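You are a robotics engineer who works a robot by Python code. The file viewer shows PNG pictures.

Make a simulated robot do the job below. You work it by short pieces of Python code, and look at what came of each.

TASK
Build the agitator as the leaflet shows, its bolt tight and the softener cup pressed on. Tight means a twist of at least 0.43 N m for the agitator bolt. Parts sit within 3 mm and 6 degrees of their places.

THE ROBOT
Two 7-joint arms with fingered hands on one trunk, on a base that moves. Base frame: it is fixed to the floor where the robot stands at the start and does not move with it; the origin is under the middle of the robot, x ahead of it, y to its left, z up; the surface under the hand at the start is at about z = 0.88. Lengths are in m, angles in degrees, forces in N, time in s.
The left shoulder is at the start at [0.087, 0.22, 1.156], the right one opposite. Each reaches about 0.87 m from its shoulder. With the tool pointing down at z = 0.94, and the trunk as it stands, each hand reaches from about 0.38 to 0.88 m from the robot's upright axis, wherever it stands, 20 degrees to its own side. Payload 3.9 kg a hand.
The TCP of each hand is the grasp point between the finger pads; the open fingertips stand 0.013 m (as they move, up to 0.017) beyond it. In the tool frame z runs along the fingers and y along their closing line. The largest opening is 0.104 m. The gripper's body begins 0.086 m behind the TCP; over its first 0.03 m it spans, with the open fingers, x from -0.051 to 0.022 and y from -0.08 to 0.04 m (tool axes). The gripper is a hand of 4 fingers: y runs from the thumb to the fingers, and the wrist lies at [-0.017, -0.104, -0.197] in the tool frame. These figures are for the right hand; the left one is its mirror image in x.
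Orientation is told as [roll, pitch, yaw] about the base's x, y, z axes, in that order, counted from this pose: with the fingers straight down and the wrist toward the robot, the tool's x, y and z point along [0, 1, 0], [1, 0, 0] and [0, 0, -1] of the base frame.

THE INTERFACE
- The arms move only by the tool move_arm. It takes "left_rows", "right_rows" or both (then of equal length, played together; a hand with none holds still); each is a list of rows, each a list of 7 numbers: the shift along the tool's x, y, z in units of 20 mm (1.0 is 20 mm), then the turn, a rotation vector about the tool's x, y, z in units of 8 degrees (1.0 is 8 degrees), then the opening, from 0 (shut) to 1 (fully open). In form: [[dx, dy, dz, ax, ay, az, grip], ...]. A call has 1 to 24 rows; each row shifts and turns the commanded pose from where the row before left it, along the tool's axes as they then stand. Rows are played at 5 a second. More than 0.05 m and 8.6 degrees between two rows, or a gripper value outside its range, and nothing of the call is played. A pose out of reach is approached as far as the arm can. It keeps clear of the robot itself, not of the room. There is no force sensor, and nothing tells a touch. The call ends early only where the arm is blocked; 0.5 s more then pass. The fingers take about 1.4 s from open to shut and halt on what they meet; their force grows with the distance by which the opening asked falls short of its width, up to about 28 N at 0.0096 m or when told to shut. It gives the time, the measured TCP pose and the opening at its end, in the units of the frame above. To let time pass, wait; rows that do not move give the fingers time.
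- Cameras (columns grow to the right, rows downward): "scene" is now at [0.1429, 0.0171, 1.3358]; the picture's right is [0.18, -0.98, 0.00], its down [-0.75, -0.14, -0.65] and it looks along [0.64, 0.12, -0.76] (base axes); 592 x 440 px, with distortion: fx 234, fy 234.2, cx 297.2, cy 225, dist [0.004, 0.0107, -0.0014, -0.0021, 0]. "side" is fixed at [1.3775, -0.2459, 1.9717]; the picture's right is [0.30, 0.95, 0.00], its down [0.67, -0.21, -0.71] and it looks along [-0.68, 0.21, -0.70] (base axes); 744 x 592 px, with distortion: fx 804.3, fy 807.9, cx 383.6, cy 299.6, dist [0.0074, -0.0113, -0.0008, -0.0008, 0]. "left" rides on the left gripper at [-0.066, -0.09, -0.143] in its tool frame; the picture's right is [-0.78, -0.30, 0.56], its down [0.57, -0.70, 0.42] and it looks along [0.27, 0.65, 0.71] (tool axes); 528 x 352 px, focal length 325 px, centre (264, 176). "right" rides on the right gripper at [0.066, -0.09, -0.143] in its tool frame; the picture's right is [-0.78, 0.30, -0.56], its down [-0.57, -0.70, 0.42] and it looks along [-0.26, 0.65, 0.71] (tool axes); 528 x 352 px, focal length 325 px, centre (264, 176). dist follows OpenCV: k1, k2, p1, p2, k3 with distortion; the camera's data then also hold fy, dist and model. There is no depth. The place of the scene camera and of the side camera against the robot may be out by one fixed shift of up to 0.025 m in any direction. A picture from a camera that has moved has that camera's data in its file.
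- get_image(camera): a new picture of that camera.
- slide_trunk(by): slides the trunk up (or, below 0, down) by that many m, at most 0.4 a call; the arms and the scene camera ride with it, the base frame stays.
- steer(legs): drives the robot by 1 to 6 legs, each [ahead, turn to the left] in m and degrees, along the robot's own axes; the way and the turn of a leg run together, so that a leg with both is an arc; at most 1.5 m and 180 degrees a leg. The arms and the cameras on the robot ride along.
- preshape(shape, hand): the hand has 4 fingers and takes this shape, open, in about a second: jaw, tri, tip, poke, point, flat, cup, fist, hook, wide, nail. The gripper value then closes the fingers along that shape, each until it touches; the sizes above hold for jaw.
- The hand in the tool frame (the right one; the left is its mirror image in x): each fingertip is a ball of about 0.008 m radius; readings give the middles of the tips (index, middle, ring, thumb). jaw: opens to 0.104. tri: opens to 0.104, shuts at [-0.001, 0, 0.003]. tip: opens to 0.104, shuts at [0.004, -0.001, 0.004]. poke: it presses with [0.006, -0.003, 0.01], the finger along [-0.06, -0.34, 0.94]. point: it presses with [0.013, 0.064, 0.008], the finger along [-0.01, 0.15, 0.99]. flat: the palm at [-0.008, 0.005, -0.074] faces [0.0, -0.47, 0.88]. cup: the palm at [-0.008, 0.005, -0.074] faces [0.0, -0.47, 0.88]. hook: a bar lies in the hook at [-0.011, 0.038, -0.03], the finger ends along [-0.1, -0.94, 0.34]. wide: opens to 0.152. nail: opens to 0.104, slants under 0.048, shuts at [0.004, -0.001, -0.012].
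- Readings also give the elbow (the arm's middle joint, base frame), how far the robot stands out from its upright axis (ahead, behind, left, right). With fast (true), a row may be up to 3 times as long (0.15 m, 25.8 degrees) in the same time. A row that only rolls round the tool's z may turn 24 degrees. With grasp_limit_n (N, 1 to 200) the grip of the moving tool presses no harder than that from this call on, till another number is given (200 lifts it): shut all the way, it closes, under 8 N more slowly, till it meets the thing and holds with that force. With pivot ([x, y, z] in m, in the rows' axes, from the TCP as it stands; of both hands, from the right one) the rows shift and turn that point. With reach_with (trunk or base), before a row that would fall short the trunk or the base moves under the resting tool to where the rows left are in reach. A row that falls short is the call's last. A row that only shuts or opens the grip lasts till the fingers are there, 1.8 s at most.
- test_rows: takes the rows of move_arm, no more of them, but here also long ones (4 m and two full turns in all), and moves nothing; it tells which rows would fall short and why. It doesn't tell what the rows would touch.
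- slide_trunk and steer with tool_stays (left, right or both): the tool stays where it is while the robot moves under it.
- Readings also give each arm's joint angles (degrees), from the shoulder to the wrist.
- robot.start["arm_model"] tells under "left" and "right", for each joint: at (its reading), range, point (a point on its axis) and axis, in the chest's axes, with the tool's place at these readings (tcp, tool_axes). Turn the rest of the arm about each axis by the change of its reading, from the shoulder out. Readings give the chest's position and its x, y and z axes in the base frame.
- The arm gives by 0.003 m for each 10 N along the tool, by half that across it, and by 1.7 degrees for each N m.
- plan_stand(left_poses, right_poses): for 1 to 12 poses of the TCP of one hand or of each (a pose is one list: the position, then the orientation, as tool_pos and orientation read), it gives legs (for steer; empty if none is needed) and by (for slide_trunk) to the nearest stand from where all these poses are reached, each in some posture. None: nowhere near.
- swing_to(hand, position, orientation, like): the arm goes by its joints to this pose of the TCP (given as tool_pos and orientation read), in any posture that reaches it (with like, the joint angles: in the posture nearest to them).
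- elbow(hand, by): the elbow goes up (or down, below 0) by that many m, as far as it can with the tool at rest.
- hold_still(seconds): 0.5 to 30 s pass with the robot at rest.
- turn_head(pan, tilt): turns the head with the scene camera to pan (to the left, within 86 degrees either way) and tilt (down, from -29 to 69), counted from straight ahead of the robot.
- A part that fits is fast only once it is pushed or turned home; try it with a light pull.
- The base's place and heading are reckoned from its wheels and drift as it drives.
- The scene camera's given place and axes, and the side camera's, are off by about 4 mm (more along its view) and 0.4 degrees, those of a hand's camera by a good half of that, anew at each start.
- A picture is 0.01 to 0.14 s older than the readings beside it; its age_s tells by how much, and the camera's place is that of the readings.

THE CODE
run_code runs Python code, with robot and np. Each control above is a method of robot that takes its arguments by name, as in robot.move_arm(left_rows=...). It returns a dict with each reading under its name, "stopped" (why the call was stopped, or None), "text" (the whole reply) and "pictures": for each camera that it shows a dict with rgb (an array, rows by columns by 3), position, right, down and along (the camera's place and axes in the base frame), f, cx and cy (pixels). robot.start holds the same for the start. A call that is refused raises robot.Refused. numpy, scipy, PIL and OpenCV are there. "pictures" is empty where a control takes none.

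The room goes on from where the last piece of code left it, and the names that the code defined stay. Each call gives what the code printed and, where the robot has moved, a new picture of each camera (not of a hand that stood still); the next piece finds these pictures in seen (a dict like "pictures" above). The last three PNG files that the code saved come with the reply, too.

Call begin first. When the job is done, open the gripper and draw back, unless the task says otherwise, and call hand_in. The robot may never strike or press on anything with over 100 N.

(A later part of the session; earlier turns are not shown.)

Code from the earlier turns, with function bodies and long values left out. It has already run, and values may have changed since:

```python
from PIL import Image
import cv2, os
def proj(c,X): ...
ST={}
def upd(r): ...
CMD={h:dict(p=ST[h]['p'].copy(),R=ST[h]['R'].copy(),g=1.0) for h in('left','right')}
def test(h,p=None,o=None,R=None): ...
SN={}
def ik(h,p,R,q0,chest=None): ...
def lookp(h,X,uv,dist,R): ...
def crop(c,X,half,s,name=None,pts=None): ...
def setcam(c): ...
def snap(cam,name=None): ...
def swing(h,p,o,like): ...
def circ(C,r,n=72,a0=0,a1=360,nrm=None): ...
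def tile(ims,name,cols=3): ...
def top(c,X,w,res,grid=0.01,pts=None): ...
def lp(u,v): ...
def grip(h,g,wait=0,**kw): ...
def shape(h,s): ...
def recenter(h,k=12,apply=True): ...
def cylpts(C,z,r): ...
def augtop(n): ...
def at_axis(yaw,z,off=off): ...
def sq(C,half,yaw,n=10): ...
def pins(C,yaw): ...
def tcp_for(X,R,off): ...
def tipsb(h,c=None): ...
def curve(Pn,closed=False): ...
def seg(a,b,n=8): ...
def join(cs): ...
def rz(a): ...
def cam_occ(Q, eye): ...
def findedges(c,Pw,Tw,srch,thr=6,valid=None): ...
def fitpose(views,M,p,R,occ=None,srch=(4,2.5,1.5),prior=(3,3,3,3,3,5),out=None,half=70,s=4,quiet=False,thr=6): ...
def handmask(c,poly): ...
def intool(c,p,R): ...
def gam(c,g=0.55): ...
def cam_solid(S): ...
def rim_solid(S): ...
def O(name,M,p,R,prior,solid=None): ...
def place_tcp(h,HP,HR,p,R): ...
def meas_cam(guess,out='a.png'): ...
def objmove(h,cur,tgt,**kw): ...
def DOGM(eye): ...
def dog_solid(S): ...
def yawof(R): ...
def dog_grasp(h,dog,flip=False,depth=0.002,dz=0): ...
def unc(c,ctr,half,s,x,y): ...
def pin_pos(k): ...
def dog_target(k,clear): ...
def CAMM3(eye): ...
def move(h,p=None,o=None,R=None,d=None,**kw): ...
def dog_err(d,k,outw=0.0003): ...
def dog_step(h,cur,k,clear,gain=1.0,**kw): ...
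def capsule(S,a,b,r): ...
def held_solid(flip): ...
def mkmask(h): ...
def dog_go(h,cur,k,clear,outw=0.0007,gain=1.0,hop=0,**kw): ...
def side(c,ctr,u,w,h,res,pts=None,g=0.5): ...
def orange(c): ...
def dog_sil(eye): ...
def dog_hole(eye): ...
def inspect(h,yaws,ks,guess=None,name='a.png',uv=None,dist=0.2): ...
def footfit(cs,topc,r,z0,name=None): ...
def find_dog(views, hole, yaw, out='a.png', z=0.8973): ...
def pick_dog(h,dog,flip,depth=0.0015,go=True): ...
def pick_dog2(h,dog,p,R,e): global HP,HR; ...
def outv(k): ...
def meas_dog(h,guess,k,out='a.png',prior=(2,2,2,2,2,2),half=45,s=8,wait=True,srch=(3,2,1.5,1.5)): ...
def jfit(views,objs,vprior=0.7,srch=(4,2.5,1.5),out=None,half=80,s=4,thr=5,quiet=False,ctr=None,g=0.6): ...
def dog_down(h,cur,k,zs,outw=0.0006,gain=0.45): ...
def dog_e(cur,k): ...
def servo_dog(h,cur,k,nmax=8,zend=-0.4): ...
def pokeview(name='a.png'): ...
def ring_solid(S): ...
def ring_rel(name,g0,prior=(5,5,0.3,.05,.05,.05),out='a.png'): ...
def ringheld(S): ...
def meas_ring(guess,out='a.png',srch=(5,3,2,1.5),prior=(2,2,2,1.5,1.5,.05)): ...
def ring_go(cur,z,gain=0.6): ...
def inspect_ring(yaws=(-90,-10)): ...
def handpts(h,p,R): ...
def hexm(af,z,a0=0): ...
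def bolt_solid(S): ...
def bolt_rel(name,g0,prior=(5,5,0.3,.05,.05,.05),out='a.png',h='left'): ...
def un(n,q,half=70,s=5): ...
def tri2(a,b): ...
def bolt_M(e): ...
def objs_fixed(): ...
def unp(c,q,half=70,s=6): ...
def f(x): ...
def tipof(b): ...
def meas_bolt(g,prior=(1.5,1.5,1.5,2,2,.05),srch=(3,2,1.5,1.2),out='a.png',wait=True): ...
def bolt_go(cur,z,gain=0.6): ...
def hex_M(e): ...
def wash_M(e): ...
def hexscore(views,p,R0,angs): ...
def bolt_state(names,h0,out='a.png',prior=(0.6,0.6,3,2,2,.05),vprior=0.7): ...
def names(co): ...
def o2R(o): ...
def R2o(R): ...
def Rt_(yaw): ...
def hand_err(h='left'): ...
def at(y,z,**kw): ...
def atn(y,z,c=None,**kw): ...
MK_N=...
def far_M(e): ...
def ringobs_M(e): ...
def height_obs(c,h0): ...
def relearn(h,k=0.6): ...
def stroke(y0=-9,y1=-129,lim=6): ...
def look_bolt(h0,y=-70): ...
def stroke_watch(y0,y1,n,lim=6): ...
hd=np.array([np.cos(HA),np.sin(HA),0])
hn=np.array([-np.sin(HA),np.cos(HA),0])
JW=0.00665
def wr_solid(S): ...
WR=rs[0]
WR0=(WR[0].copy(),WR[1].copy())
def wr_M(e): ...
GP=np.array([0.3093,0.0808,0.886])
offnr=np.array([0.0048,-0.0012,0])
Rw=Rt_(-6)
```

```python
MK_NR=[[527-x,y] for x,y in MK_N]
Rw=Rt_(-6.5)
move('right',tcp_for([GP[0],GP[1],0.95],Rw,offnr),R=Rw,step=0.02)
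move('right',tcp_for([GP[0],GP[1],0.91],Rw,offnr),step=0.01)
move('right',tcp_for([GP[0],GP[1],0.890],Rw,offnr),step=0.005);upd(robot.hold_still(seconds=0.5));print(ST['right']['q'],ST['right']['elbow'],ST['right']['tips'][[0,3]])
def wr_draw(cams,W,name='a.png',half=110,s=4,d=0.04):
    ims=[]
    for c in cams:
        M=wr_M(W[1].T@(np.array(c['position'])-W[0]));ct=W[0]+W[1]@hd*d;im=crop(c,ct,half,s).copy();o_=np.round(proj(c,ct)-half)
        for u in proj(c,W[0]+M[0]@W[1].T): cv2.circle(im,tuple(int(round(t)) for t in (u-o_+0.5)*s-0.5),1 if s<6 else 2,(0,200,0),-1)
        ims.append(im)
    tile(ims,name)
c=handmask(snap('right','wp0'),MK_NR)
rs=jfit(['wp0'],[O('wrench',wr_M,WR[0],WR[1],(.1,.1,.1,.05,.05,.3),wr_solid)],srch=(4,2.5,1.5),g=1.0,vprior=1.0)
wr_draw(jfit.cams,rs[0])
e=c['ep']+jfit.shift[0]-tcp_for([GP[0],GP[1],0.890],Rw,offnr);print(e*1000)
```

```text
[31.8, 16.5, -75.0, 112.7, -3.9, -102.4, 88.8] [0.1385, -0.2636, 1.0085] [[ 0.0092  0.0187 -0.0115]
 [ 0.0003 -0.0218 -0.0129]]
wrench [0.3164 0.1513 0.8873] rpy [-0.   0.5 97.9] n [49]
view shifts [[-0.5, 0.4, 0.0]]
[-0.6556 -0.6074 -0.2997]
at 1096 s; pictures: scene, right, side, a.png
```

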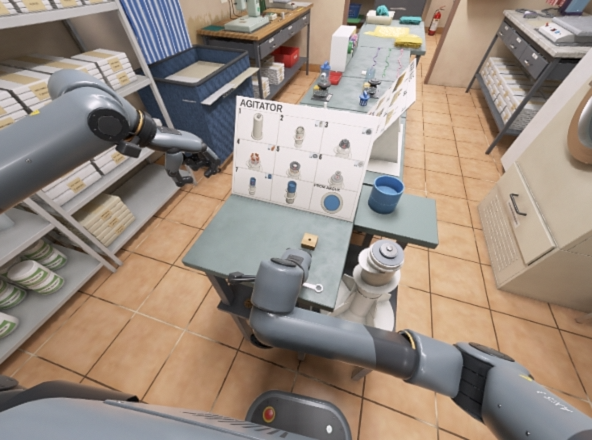

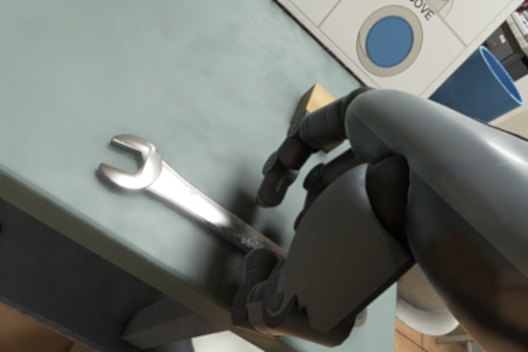

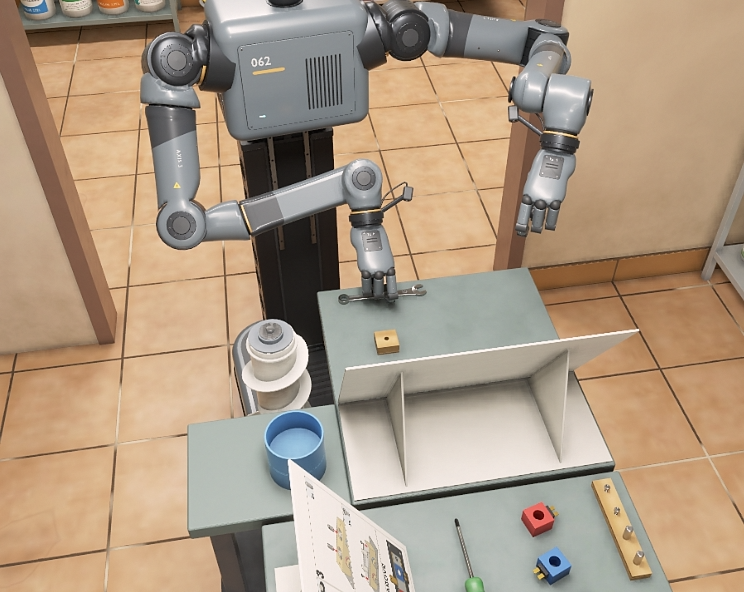

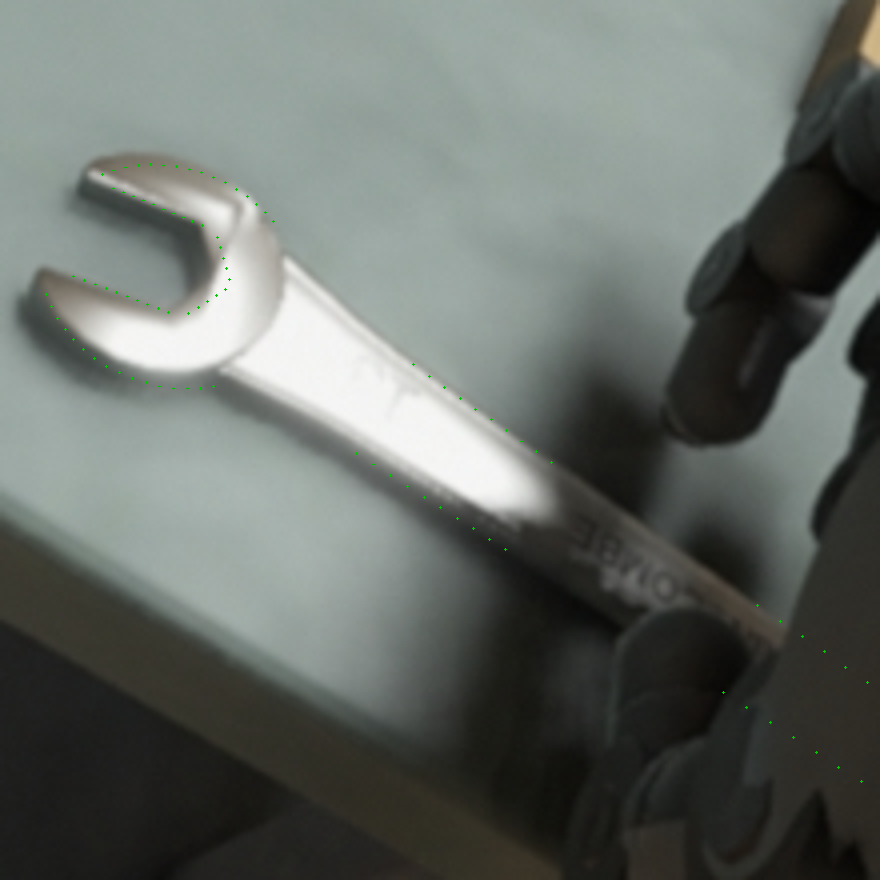

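```python
move('right',d=[-e[0],-e[1],-0.009],n=5,learn=False);ims=[]
for dz in(0,-0.002,-0.0015,-0.0012):
    if dz: move('right',d=[0,0,dz],n=2,learn=False)
    upd(robot.hold_still(seconds=0.5));print(CMD['right']['p'][2].round(4),((ST['right']['p']-CMD['right']['p'])*1000).round(1),ST['right']['tips'][[0,3]].round(4).tolist())
    snap('right','wp1');ims.append(crop(gam(SN['wp1'],0.55),(250,225),50,4))
tile(ims,'b.png',cols=4)
```

```text
0.8809 [-0.7 -0.4  0.7] [[0.0092, 0.0187, -0.0115], [0.0003, -0.0218, -0.0129]]
0.8789 [-0.9 -1.9  0.2] [[0.0092, 0.0187, -0.0115], [0.0003, -0.0218, -0.0129]]
0.8774 [ 0.1 -1.5 -0.1] [[0.0092, 0.0187, -0.0115], [0.0003, -0.0218, -0.0129]]
0.8762 [-0.1 -2.   0.4] [[0.0092, 0.0187, -0.0115], [0.0003, -0.0218, -0.0129]]
at 1102 s; pictures: scene, right, side, b.png
```

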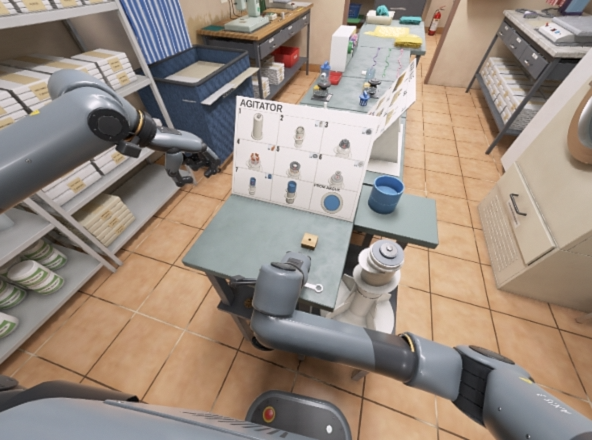

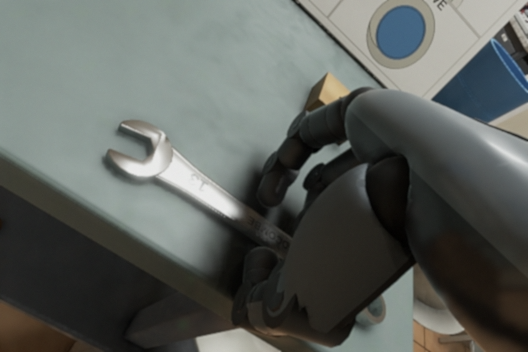

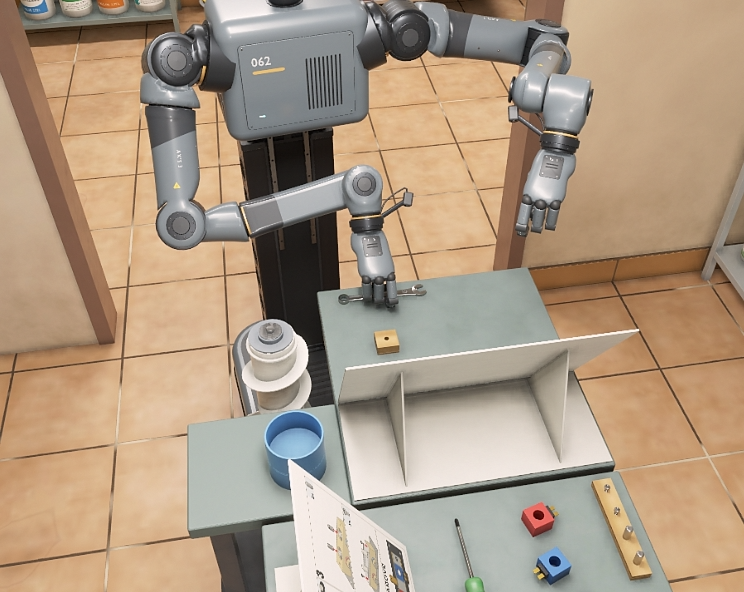

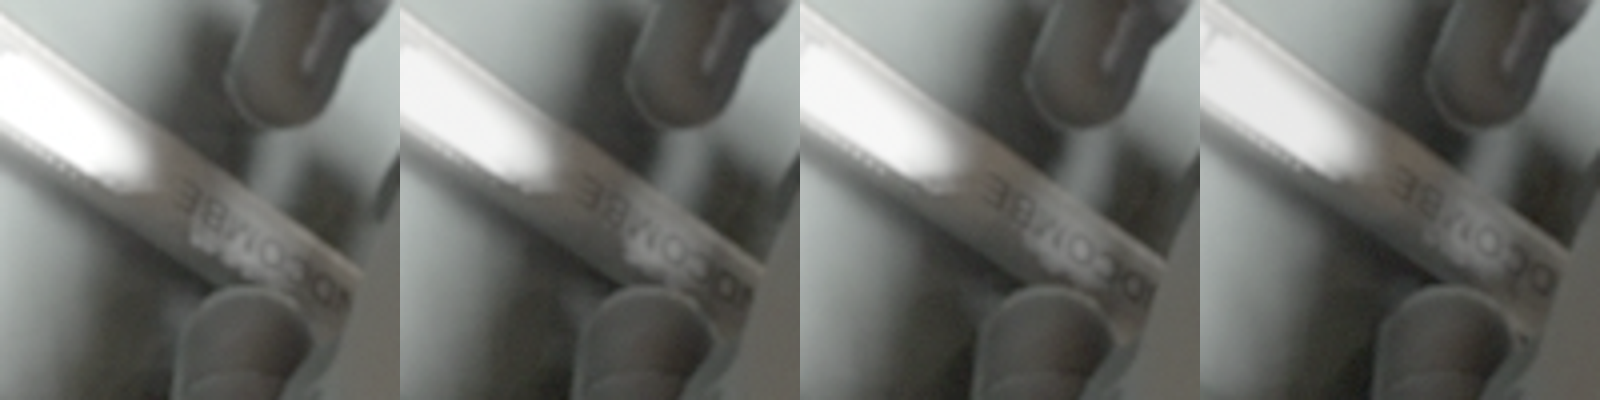

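```python
def imshift(a,b,box):
    x0,y0,x1,y1=box;A=a['rgb'][y0:y1,x0:x1].astype(np.float32).mean(2);B=b['rgb'][y0:y1,x0:x1].astype(np.float32).mean(2)
    M=np.eye(2,3,dtype=np.float32)
    cc,M=cv2.findTransformECC(A,B,M,cv2.MOTION_TRANSLATION,(3,100,1e-5),None,3)
    return M[:,2]
prev=SN['wp1']
for i in range(3):
    move('right',d=[0,0,-0.001],n=1,learn=False);upd(robot.hold_still(seconds=0.5));c=snap('right','wp1')
    s=imshift(prev,c,(95,105,190,195));prev=c
    print(CMD['right']['p'][2].round(4),((ST['right']['p']-CMD['right']['p'])*1000).round(1),s.round(2),ST['right']['tips'][[0,3]].round(4).tolist())
    if s[1]>-0.35: break
X=WR[0];print('expected px per mm',(proj(c,X+[0,0,0.001])-proj(c,X)).round(2))
```

```text
0.8752 [-0.8 -1.5  0.9] [ 0.76 -0.19] [[0.0092, 0.0187, -0.0115], [0.0003, -0.0218, -0.0129]]
expected px per mm [ 0.67 -1.11]
at 1103 s; pictures: scene, side
```

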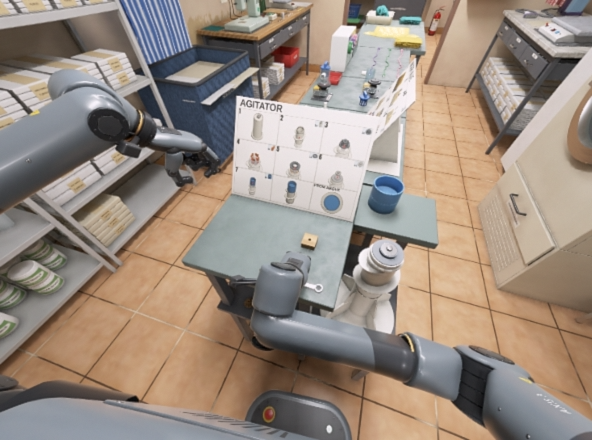

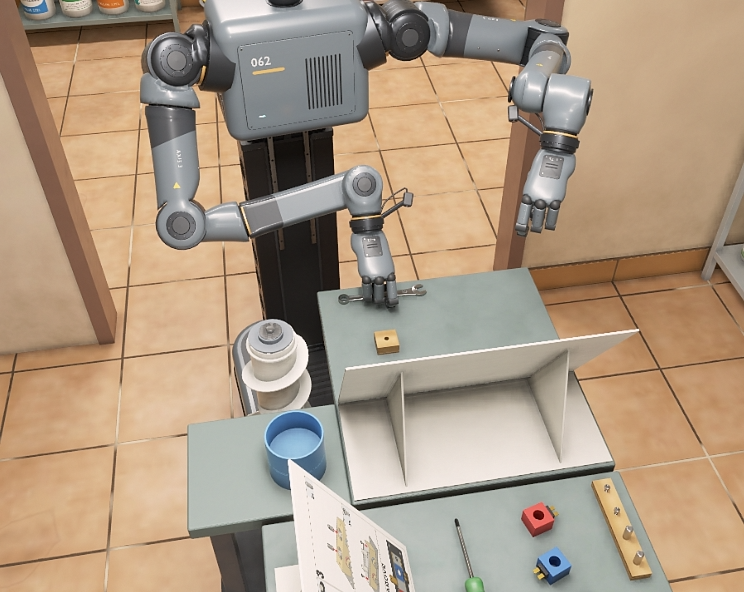

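```python
move('right',d=[0,0,-0.0008],n=1,learn=False);upd(robot.hold_still(seconds=0.5));c=snap('right','wp1');print(imshift(prev,c,(95,105,190,195)),((ST['right']['p']-CMD['right']['p'])*1000).round(1),ST['right']['tips'][[0,3]].round(4).tolist())
grip('right',0.0,3,grasp_limit_n=5);upd(robot.hold_still(seconds=0.5));print(ST['right']['gap'],ST['right']['tips'][[0,3]].round(4).tolist());snap('right','wp2')
move('right',d=[0,0,0.004],n=2,learn=False);move('right',d=[0,0,0.006],n=2,learn=False);upd(robot.hold_still(seconds=1));print(ST['right']['gap'],ST['right']['tips'][[0,3]].round(4).tolist());snap('right','wp3')
tile([crop(gam(SN[n],0.6),(200,200),110,2.5 if False else 2) for n in('wp1','wp2','wp3')]+[crop(gam(SN[n],0.55),(250,225),55,4) for n in('wp1','wp2','wp3')],'b.png')
```

```text
[ 0.2462 -0.2201] [-0.8 -1.5  1.5] [[0.0088, 0.0194, -0.0122], [0.0003, -0.0205, -0.0133]]
0.0091 [[0.0082, 0.0089, -0.0114], [0.0007, -0.0154, -0.0143]]
0.006 [[0.0081, 0.0092, -0.011], [0.0004, -0.0141, -0.0132]]
at 1108 s; pictures: scene, right, side, b.png
```

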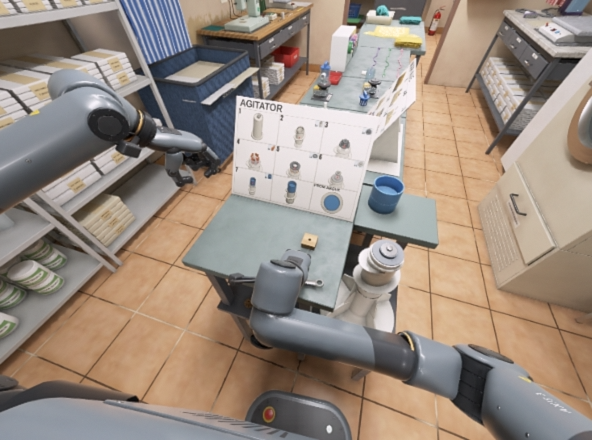

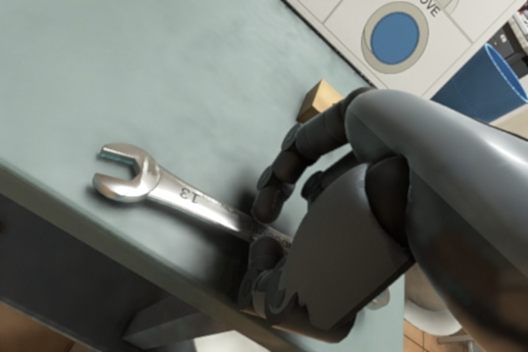

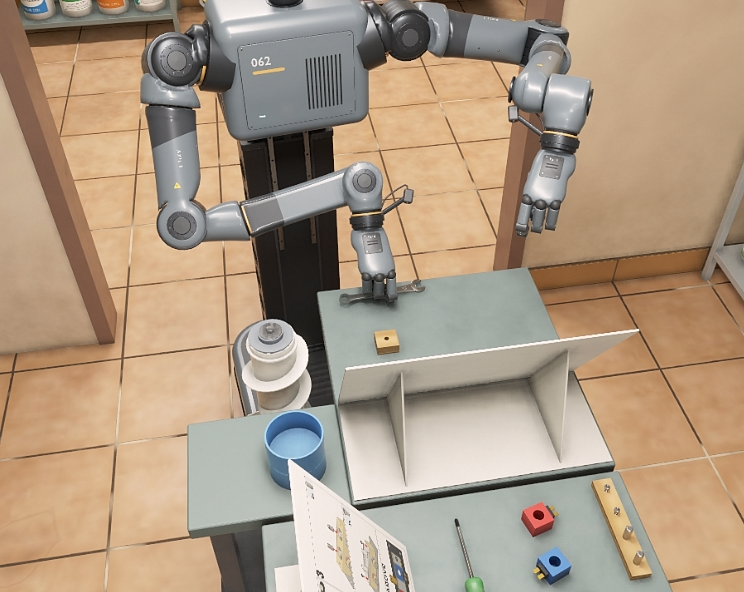

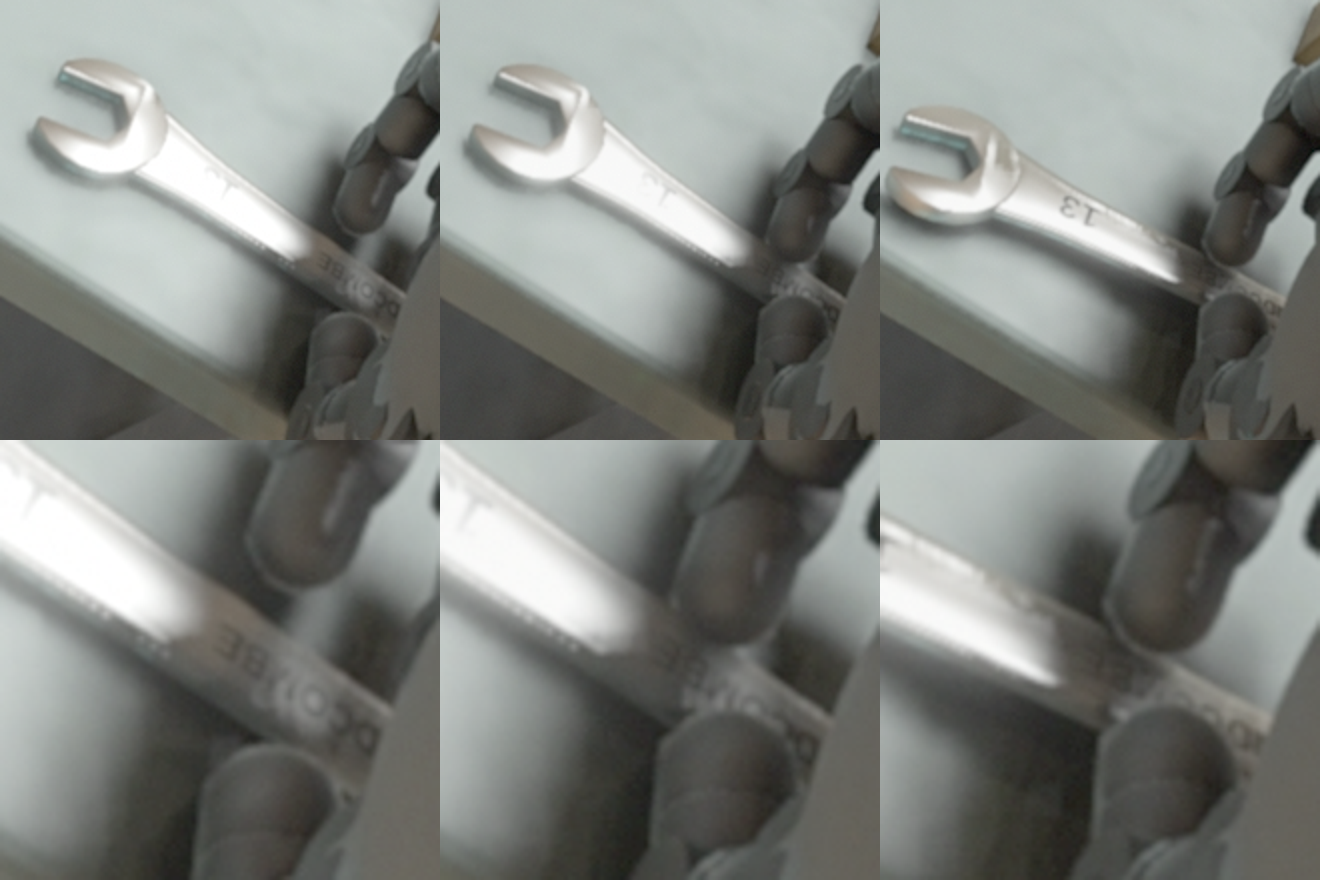

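```python
R=o2R([0,-15,-95]);p=lookp('left',[0.31,0.10,0.89],(420,140),0.27,R);print(p)
move('left',p+[0,0.02,0.05],R=R);move('left',p,step=0.015);upd(robot.hold_still(seconds=0.5));print(ST['left']['q'])
handmask(snap('left','obs'),MK_N);handmask(snap('right','own'),MK_NR)
Image.fromarray(crop(gam(SN['obs'],0.7),np.array([0.31,0.09,0.89]),120,4)).save('b.png')
```

```text
[0.42   0.1648 0.9549]
[26.6, 49.7, -20.0, 99.3, 103.9, -81.1, -63.6]
at 1112 s; pictures: scene, left, side, b.png
```

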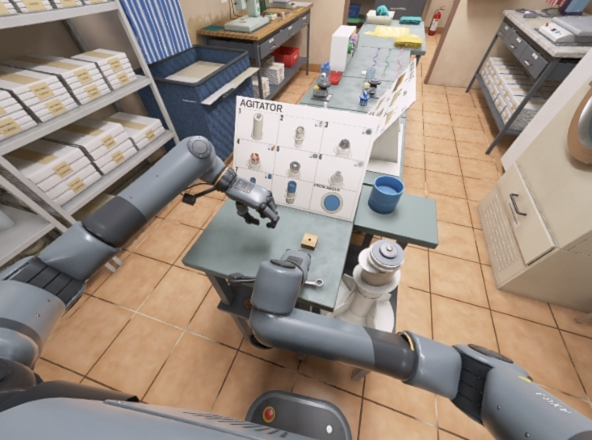

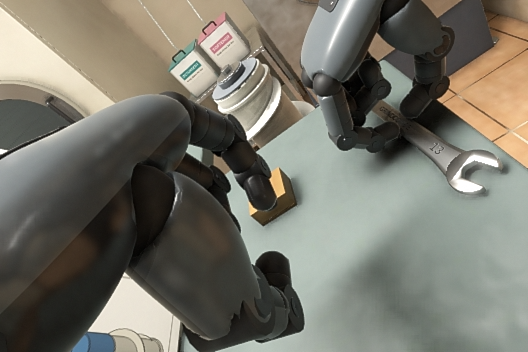

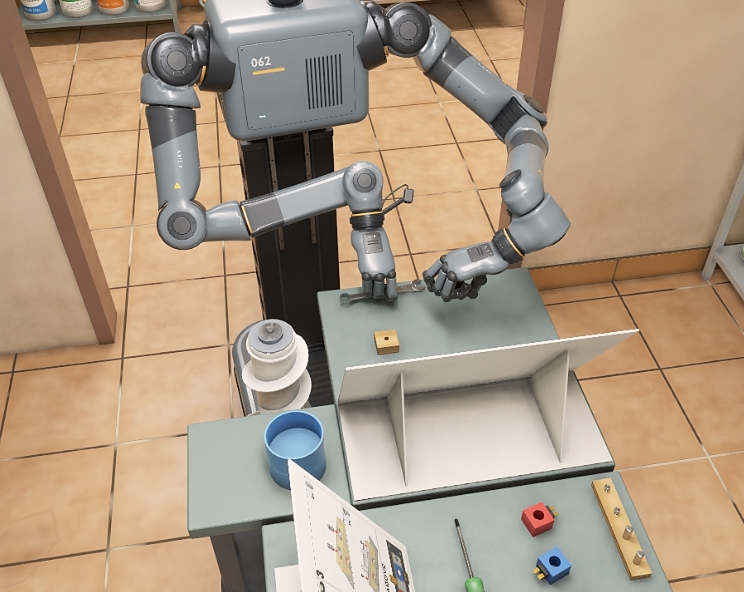

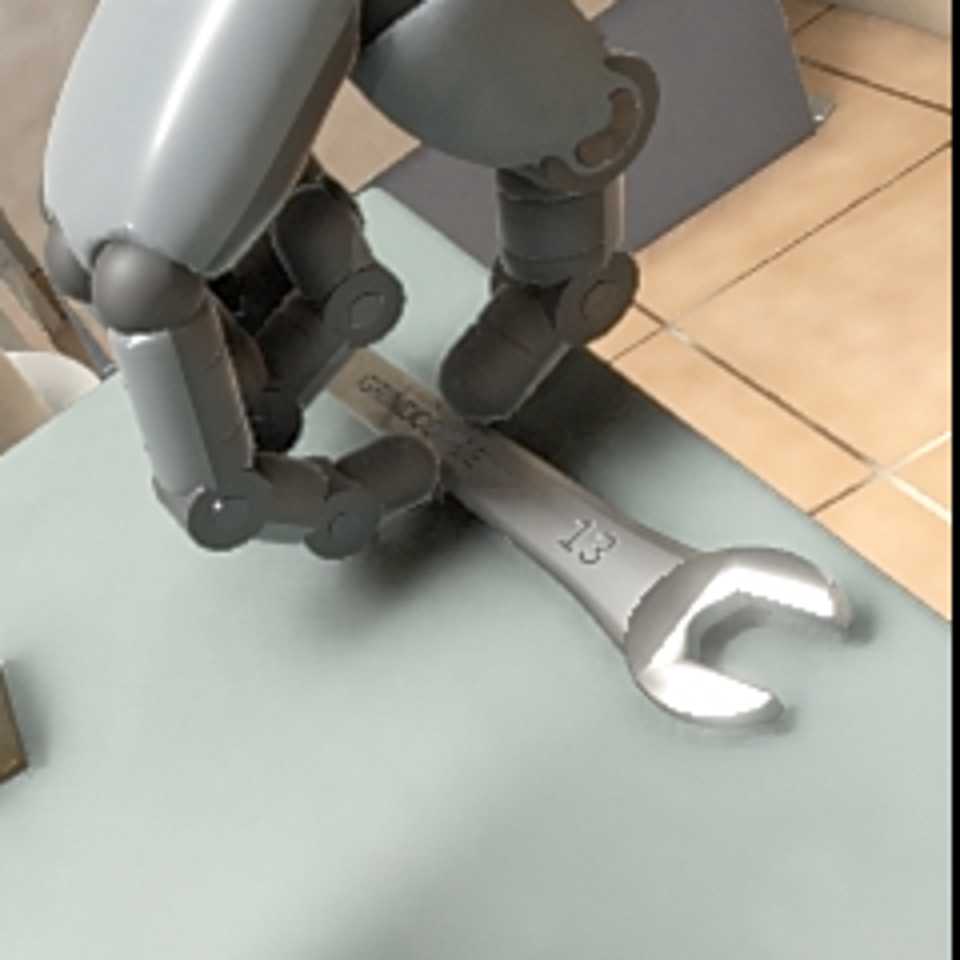

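```python
import inspect
print(ST['right']['p'], R2o(ST['right']['R']), ST['right']['gap'], CMD['right'])
print(WR0)
from PIL import Image
Image.fromarray(np.hstack([SN['own']['rgb'],SN['obs']['rgb']])).save('a.png')
```

```text
[0.3106 0.075  0.8847] [-0.2 -0.9 -6.4] 0.0057 {'p': array([0.3108, 0.0763, 0.8844]), 'R': array([[ 0.113 ,  0.9934,  0.0168],
       [ 0.9936, -0.113 , -0.0029],
       [-0.0009,  0.017 , -0.9999]]), 'g': 0.0}
(array([0.3164, 0.1513, 0.8873]), array([[-0.1405, -0.9901, -0.0018],
       [ 0.99  , -0.1405,  0.0093],
       [-0.0095, -0.0004,  1.    ]]))
at 1112 s; pictures: a.png
```

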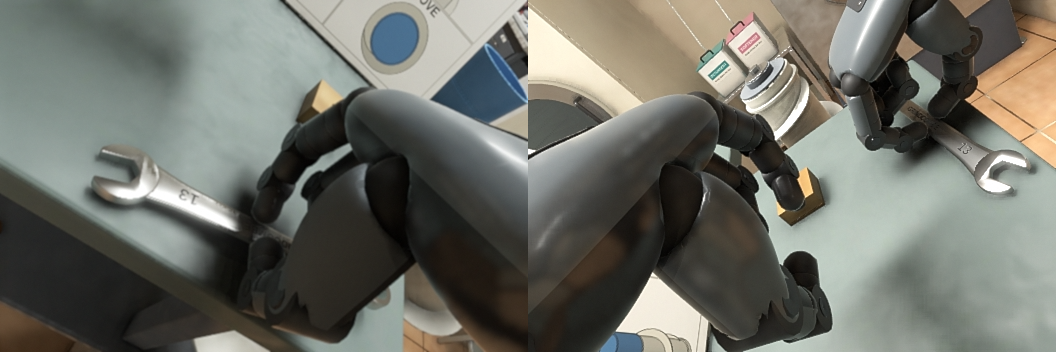

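```python
# initial guess: rotated +8 about the pinch
Rg=rz(8)@WR0[1]; pg=np.array([GP[0],GP[1],WR0[0][2]])+rz(8)@(WR0[0]-np.array([GP[0],GP[1],WR0[0][2]]))
wr_draw([SN['own'],SN['obs']],(pg,Rg),'a.png',half=100,s=4,d=0.03)
rs=jfit(['own','obs'],[O('wr',wr_M,pg,Rg,[5,5,5,8,8,8],wr_solid)],srch=(8,6,4,2.5,1.5),out=None)
W1=rs[0]; wr_draw(jfit.cams,W1,'b.png',half=100,s=4,d=0.03)
print(W1[0]+W1[1]@hd*0.071)
```

```text
wr [0.3063 0.1518 0.8897] rpy [  9.1   1.4 105.2] n [53, 105]
view shifts [[0.3, -0.5, 0.0], [-0.3, 0.5, -0.1]]
[0.307  0.081  0.8943]
at 1112 s; pictures: a.png, b.png
```

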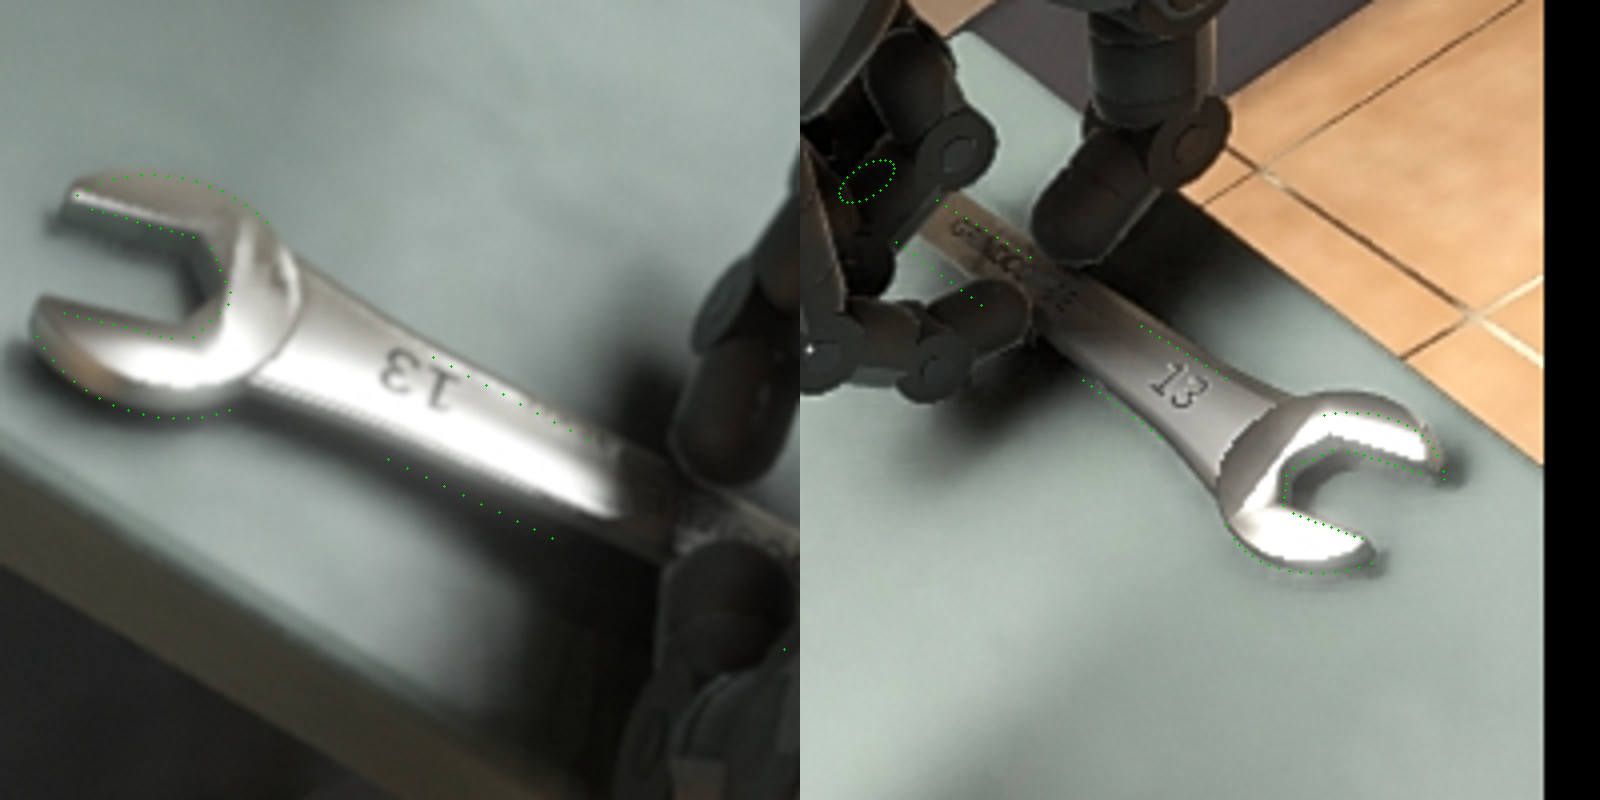

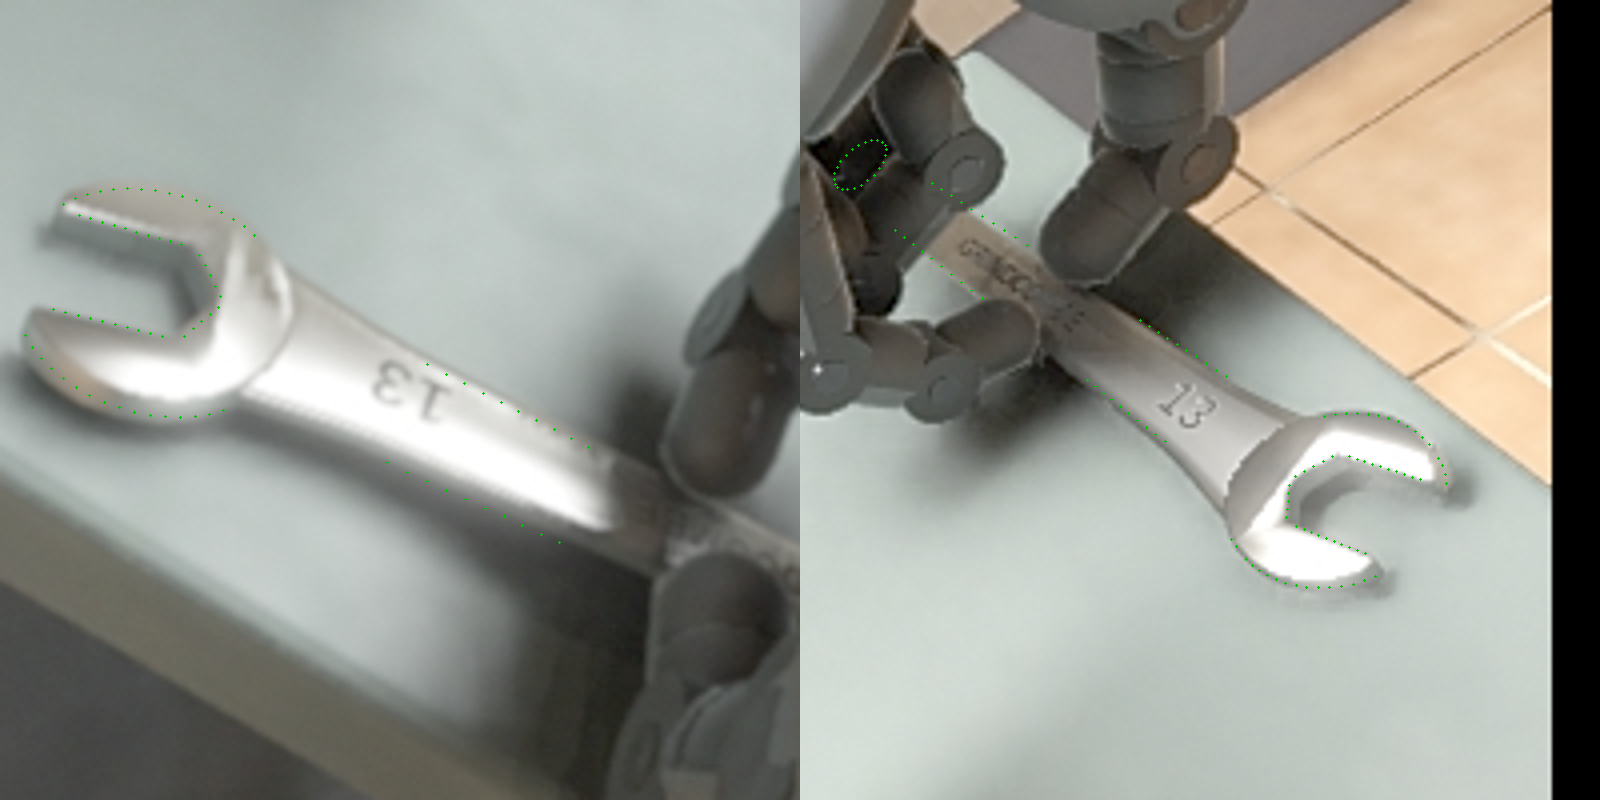

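```python
def wr_obs(W,prior=(5,5,5,8,8,8),srch=(8,6,4,2.5,1.5),out='b.png',tag='',quiet=False,half=100,s=4,d=0.03):
    a=handmask(snap('right','own'+tag),MK_NR); b=handmask(snap('left','obs'+tag),MK_N)
    rs=jfit([a,b],[O('wr',wr_M,W[0],W[1],prior,wr_solid)],srch=srch,quiet=quiet)
    Wn=rs[0]
    if out: wr_draw(jfit.cams,Wn,out,half=half,s=s,d=d)
    h=Wn[1]@hd; n=Wn[1]@hn
    ip,iR=intool(a,*Wn)
    print('pitch(handle up)',np.degrees(np.arcsin(h[2])).round(1),'roll',np.degrees(np.arcsin(n[2])).round(1),'at s=71',Wn[0]+h*0.071,'in tool',ip, (iR@hd).round(3),(iR@hn).round(3))
    return Wn
print(intool(SN['own'],*W1)[0], intool(SN['own'],*W1)[1]@hd, intool(SN['own'],*W1)[1]@hn)
move('right',d=[0,0,0.006],learn=False,n=2); robot.hold_still(seconds=0.5)
W2=wr_obs((W1[0]+[0,0,0.003],W1[1]))
```

```text
[ 0.0757 -0.0128 -0.0063] [-0.9906  0.1233 -0.0585] [0.1126 0.9805 0.1611]
wr [0.3046 0.1518 0.8907] rpy [  7.9   5.6 107.3] n [70, 101]
view shifts [[0.4, -0.5, -0.1], [-0.4, 0.5, 0.2]]
pitch(handle up) 7.4 roll -6.2 at s=71 [0.3078 0.0815 0.8999] in tool [ 0.0752 -0.0148 -0.0011] [-0.98   0.158 -0.123] [0.143 0.982 0.121]
at 1114 s; pictures: scene, right, side, b.png
```

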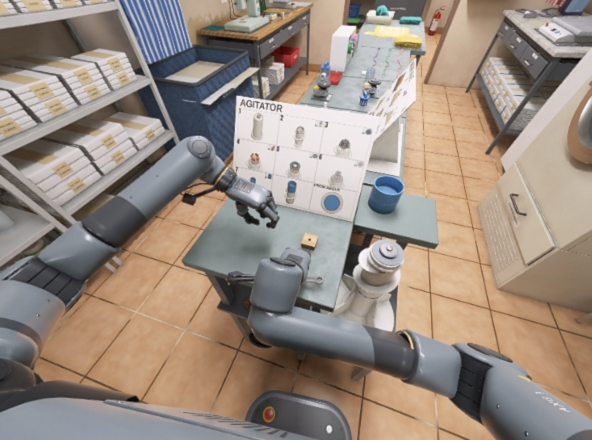

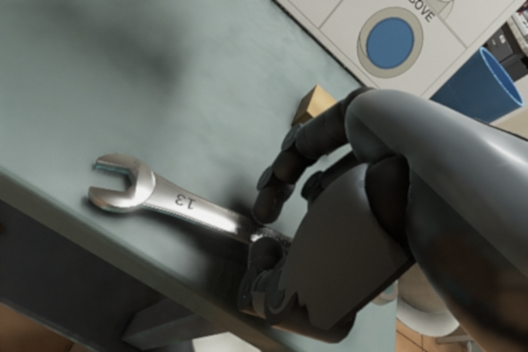

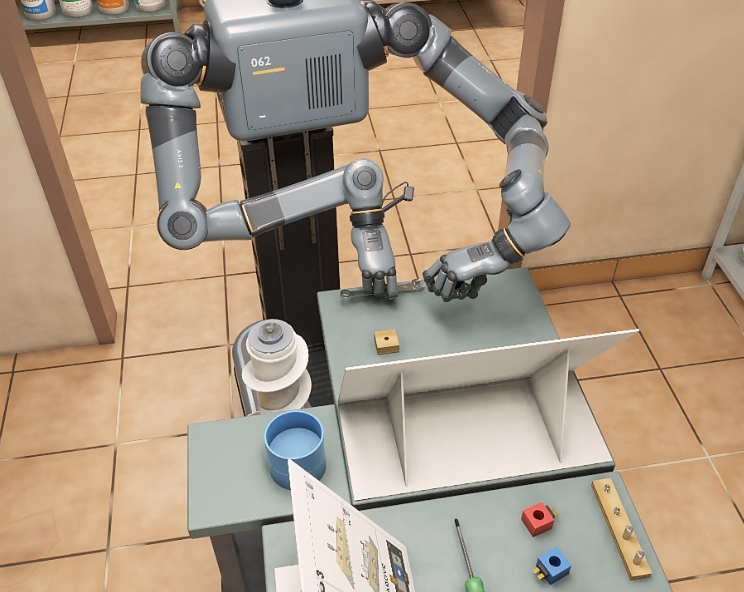

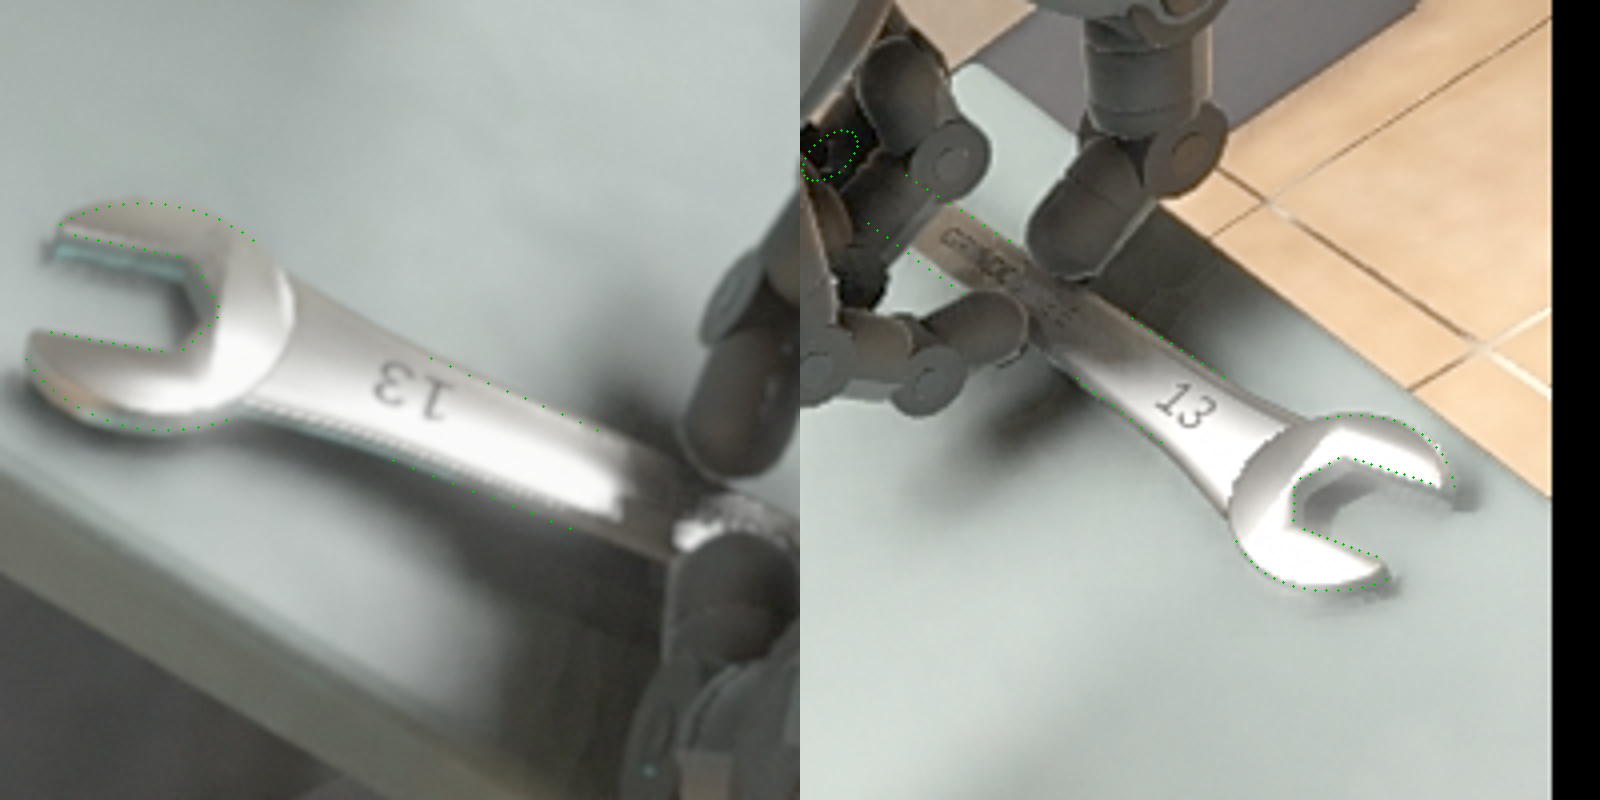

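```python
s_=ST['right']
print(np.array(s_['tips']))
try: print(((np.array(s_['tips'])-s_['p'])@s_['R']).round(4))
except Exception as e: print(e)
a=crop(gam(SN['obs'],0.5),W2[0]+W2[1]@hd*0.08,60,7); b=crop(gam(SN['own'],0.5),W2[0]+W2[1]@hd*0.075,60,7)
tile([a,b],'a.png')
```

```text
[[ 0.0081  0.0092 -0.011 ]
 [-0.011  -0.0035 -0.0559]
 [-0.0298 -0.0048 -0.0628]
 [ 0.0011 -0.0154 -0.0132]]
[[-0.0986 -0.3065  0.8973]
 [-0.1133 -0.3247  0.9419]
 [-0.1167 -0.3434  0.9485]
 [-0.1238 -0.3107  0.8994]]
at 1114 s; pictures: a.png
```

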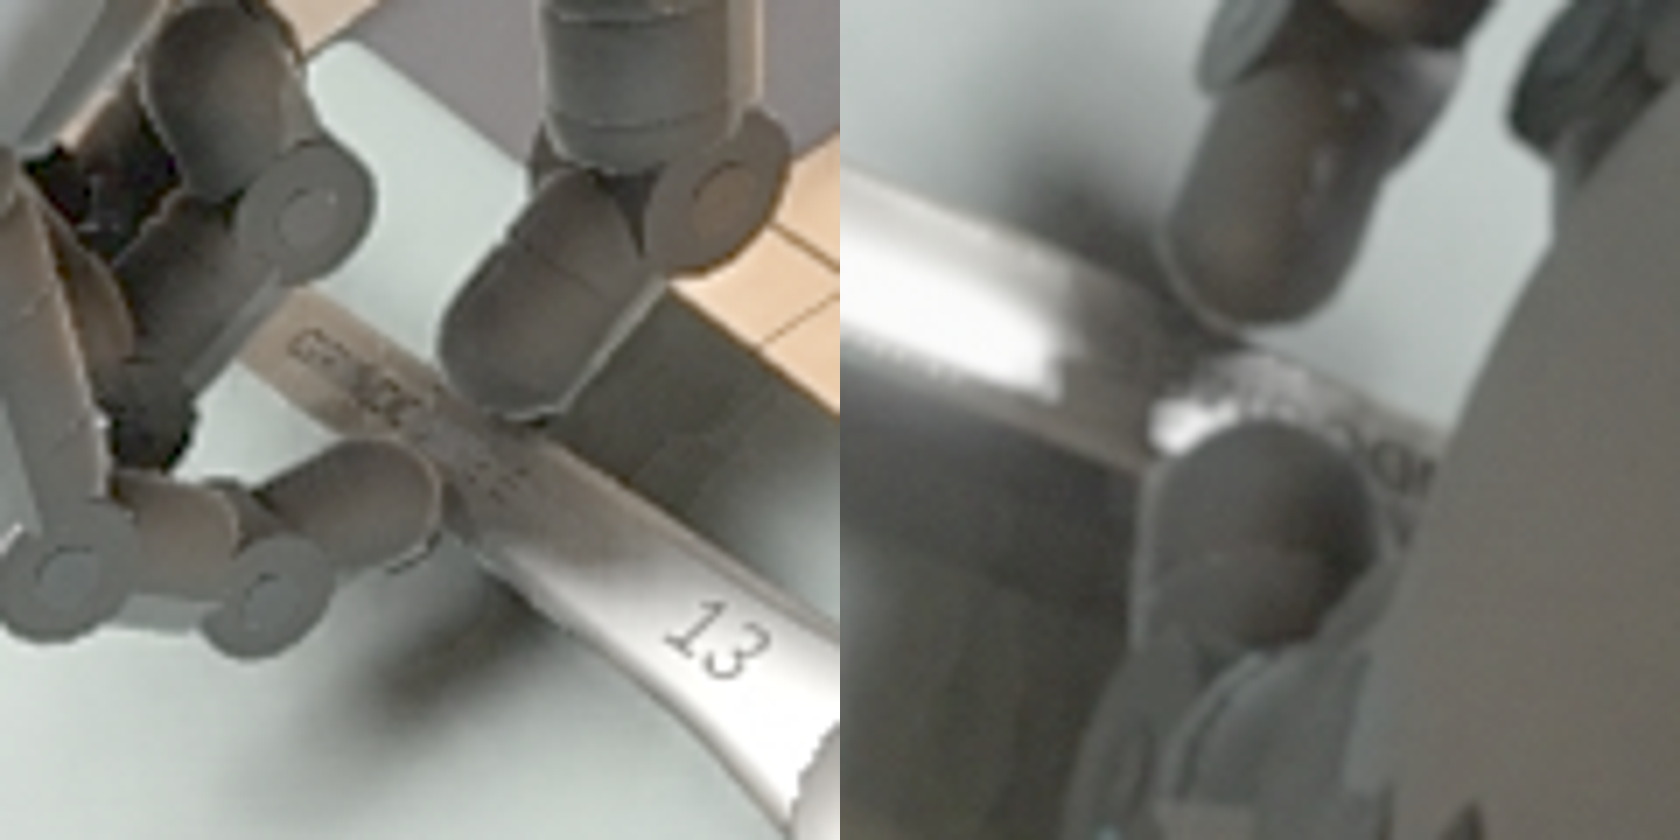

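```python
move('right',p=[CMD['right']['p'][0],CMD['right']['p'][1],0.8765],learn=False,n=4); robot.hold_still(seconds=0.5)
W3=wr_obs((np.array([0.306,0.1518,0.8875]),rz(106)),out=None)
sc=snap('scene','sc'); sd=snap('side','sd')
X=np.array([0.34,0.03,0.882])
tile([top(SN['obs'],X,0.30,0.0005,0.02),top(SN['own'],X,0.30,0.0005,0.02),top(sd,X,0.30,0.0005,0.02)],'a.png')
```

```text
wr [0.3044 0.1499 0.8903] rpy [ 23.3  -7.6 106.8] n [46, 79]
view shifts [[0.4, -0.3, 0.2], [-0.3, 0.3, -0.2]]
pitch(handle up) -1.6 roll -24.4 at s=71 [0.3085 0.079  0.8883] in tool [ 0.0734 -0.0144 -0.0139] [-0.985  0.168  0.032] [0.166 0.889 0.426]
at 1115 s; pictures: scene, right, side, a.png
```

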